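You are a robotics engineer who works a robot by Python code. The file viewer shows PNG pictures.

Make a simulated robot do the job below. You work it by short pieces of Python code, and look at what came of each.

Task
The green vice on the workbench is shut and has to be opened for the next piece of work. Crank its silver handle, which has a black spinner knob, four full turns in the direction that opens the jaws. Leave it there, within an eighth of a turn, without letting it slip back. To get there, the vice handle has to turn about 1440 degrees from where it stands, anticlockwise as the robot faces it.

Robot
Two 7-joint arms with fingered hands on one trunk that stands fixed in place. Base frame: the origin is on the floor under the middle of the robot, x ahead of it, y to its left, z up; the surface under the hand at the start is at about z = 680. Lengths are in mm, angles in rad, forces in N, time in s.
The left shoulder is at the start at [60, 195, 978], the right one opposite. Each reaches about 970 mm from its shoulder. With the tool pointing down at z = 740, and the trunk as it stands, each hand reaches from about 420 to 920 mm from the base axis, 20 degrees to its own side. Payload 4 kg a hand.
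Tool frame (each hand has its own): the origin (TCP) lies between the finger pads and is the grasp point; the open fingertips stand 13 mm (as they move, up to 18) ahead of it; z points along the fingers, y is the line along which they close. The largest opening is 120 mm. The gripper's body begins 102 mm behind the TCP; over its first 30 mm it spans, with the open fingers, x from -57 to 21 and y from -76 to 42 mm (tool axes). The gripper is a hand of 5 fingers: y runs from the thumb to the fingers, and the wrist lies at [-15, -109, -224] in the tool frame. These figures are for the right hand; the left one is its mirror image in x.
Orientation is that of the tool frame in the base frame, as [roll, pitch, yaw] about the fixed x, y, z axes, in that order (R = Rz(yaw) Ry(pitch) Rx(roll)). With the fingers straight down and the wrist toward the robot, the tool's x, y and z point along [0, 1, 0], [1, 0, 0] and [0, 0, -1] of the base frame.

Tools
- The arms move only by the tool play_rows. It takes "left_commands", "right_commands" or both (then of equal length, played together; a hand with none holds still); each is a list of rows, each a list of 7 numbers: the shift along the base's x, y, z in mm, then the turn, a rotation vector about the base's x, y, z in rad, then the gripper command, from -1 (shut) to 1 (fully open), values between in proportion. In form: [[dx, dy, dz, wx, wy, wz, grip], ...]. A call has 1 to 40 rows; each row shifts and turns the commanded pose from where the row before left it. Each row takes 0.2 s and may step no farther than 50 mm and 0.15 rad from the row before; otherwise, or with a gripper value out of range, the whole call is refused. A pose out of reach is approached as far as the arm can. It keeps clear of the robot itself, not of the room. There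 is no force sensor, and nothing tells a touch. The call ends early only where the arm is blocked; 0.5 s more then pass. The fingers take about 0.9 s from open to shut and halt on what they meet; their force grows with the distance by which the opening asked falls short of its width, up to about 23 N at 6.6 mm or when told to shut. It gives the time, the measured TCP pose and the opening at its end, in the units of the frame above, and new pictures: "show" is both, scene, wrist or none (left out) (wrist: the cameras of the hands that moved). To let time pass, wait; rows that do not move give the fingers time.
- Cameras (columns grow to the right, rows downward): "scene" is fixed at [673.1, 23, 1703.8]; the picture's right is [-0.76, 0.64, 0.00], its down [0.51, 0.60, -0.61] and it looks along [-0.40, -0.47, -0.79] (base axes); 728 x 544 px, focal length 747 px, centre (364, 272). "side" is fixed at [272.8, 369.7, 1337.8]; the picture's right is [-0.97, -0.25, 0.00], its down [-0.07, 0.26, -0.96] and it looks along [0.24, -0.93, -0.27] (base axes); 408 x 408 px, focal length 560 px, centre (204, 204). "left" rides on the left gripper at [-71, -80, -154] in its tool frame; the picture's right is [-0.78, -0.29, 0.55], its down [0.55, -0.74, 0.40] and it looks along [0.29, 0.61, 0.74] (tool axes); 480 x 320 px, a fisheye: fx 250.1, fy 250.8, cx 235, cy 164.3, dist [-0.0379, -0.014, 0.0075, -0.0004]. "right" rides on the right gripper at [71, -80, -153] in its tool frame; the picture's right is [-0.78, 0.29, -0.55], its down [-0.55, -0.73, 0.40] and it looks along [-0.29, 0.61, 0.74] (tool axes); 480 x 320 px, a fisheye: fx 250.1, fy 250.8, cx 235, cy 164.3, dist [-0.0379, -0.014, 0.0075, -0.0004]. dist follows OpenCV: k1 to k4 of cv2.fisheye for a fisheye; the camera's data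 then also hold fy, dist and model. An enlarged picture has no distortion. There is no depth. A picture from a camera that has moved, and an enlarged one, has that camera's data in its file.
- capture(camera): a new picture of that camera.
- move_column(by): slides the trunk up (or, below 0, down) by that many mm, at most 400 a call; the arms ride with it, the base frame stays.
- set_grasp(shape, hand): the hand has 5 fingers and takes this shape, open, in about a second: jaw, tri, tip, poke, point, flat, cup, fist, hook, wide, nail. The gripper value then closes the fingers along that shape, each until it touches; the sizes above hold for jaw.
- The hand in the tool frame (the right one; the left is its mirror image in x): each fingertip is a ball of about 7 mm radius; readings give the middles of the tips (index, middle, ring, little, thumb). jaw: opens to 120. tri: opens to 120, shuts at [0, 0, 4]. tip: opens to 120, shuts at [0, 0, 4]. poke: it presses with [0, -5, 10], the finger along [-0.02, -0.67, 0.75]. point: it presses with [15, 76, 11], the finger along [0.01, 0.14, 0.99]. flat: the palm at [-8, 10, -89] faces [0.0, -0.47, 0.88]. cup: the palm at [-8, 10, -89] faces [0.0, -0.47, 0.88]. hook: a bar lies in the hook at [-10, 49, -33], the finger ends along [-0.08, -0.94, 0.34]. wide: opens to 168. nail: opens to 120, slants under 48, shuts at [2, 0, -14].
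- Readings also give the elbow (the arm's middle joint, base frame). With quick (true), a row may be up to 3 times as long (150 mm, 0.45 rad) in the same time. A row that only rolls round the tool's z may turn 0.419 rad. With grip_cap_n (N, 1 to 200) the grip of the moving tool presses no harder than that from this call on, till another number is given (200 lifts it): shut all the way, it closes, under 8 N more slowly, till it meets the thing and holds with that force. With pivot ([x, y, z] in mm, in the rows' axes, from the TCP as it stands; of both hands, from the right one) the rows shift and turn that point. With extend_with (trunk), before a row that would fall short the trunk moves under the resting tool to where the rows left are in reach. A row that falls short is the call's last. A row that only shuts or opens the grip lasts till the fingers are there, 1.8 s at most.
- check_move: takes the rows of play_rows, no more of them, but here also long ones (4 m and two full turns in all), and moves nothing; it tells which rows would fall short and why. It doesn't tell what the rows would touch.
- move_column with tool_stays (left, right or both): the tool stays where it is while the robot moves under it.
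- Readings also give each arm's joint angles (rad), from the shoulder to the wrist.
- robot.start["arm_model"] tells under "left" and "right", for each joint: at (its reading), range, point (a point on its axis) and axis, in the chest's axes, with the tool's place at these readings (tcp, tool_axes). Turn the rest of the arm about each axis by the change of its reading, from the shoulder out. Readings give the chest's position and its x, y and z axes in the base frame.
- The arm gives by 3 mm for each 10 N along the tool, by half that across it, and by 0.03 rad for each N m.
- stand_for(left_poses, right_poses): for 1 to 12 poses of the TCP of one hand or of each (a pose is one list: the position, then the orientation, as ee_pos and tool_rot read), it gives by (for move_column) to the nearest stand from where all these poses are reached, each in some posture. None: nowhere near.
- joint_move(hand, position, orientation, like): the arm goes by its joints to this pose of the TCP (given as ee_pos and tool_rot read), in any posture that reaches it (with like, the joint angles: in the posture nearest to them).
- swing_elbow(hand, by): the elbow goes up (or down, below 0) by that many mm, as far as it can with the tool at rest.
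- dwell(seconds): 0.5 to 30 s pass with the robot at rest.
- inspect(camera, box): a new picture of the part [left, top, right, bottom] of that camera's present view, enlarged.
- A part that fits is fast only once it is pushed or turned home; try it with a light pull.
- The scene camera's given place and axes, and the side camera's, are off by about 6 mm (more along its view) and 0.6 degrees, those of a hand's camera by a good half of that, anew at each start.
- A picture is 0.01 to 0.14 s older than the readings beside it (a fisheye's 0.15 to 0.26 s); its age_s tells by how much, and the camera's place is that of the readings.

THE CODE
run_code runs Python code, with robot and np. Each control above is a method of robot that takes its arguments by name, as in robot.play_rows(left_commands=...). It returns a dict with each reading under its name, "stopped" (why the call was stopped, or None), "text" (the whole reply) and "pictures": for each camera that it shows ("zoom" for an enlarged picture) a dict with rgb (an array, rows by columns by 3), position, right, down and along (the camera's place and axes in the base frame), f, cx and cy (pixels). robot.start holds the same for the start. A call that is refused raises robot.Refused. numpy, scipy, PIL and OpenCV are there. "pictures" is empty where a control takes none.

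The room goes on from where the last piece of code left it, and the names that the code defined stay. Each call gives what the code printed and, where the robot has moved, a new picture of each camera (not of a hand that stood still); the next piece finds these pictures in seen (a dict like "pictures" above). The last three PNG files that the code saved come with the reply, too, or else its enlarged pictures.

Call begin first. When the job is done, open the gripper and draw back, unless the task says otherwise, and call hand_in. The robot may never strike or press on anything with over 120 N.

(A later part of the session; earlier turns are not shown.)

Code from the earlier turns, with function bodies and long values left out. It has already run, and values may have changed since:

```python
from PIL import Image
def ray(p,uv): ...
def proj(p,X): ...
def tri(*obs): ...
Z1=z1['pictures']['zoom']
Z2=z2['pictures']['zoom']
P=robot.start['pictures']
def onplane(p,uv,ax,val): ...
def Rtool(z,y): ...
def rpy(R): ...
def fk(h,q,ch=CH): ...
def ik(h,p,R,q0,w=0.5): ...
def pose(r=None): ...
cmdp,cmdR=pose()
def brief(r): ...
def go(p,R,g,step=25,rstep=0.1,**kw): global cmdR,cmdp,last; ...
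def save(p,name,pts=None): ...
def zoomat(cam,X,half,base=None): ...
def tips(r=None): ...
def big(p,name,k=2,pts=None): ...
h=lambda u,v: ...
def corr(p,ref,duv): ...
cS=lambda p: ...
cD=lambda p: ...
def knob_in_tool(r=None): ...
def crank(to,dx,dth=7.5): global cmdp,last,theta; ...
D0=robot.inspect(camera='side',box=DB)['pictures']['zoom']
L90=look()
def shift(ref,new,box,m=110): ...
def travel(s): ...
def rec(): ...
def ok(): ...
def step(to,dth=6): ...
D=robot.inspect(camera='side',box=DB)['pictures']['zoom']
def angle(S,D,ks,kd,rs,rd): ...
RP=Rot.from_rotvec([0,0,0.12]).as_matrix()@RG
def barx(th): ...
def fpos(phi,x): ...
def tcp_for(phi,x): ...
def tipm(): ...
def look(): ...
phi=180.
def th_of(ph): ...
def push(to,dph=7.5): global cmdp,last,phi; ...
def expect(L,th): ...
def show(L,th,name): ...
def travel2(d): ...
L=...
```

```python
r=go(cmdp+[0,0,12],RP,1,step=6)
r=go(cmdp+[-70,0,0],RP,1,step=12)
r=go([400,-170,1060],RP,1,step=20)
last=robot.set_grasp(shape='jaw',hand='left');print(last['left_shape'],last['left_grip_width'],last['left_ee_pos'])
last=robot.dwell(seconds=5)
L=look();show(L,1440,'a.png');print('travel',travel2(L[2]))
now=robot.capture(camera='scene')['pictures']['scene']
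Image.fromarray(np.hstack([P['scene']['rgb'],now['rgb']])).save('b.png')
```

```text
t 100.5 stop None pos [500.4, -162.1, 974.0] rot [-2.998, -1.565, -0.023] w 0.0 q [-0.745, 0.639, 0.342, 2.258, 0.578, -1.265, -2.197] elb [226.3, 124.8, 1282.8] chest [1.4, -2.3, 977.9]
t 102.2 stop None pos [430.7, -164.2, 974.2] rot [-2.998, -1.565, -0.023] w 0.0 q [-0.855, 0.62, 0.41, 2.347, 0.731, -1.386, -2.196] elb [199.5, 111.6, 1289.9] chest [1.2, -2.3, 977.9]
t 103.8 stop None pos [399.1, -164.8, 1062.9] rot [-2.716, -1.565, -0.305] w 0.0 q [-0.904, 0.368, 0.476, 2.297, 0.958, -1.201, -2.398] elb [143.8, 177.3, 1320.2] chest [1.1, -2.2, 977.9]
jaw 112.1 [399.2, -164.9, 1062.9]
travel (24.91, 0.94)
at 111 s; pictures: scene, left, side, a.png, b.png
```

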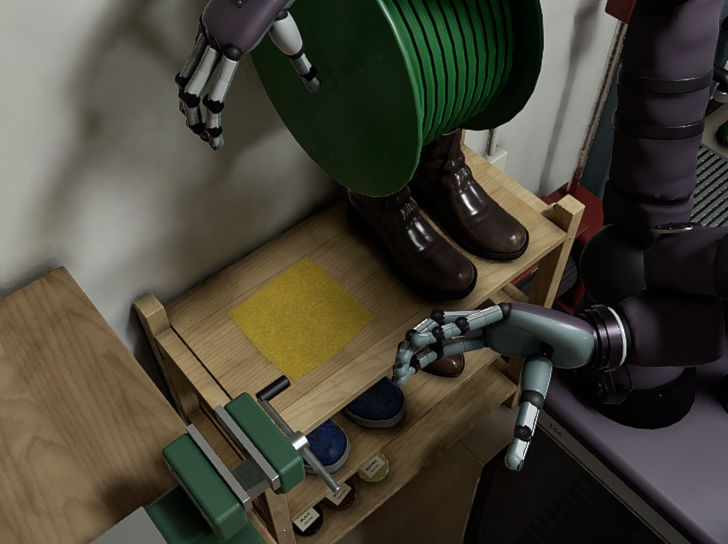

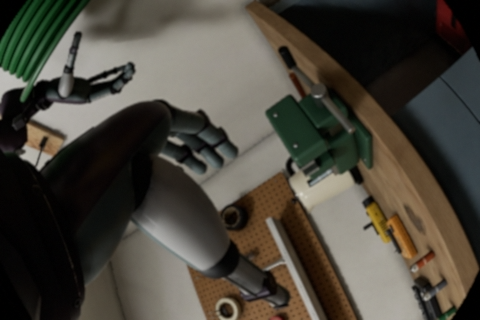

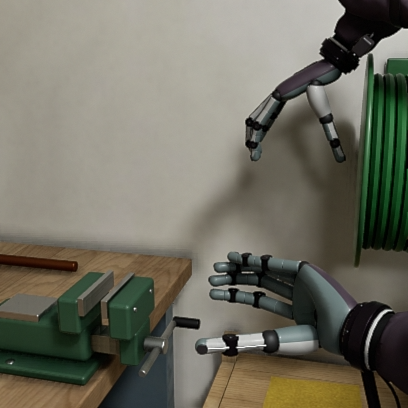

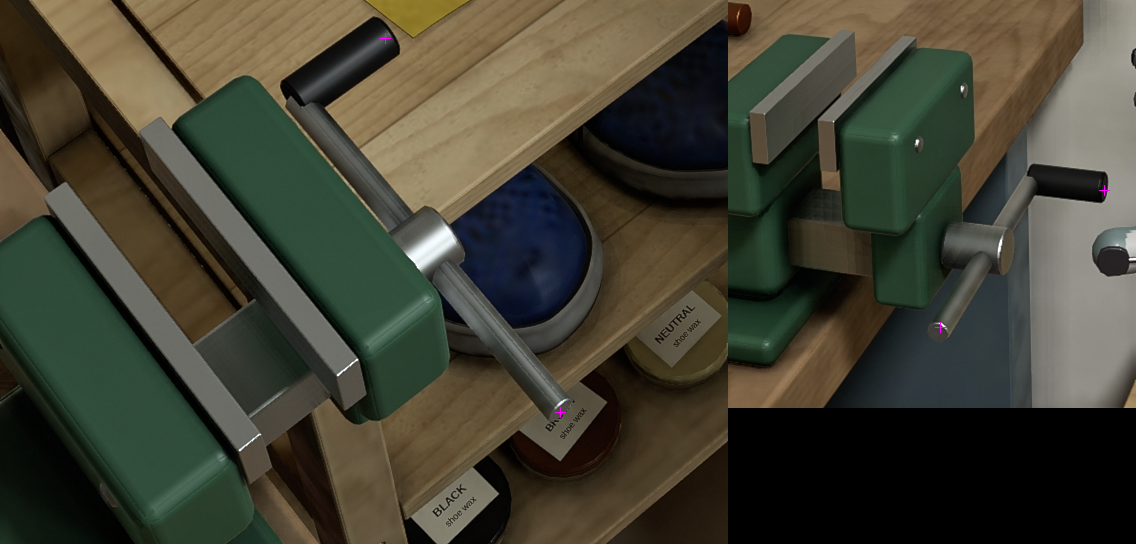

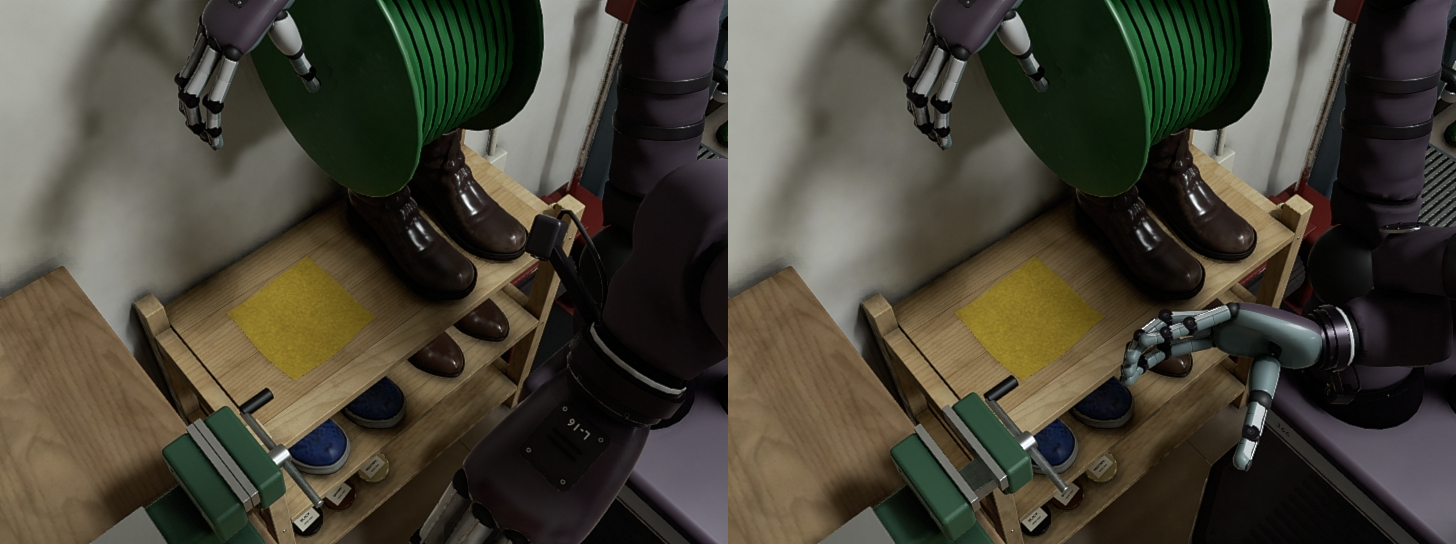

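```python
angle(L[1],L[2],(386,35),(1103-728,187),(561,407),(938-728,331))
print('start:');angle(Z1,Z2,(329,78),(317,147),(499,457),(117,306))
print(last['left_grip_width'],last['right_grip_width'],last['left_ee_pos'])
```

```text
(array([ 466.7, -361.5,  944.1]), [0.2, 0.2]) (array([ 503.3, -222.3,  940.9]), [1.5, 1.5]) angle 1.3169124057932815 mid [ 485.  -291.9  942.5]
start:
(array([ 490.7, -361.4,  942.6]), [0.2, 0.2]) (array([ 527.5, -222.1,  942.2]), [1.1, 1.1]) angle 0.1645243992423111 mid [ 509.1  -291.75  942.4 ]
112.5 120.1 [399.1, -164.9, 1062.9]
at 111 s; pictures: none, as the robot has not moved
```

Request:
hand_in()

```text
Handed in.
```

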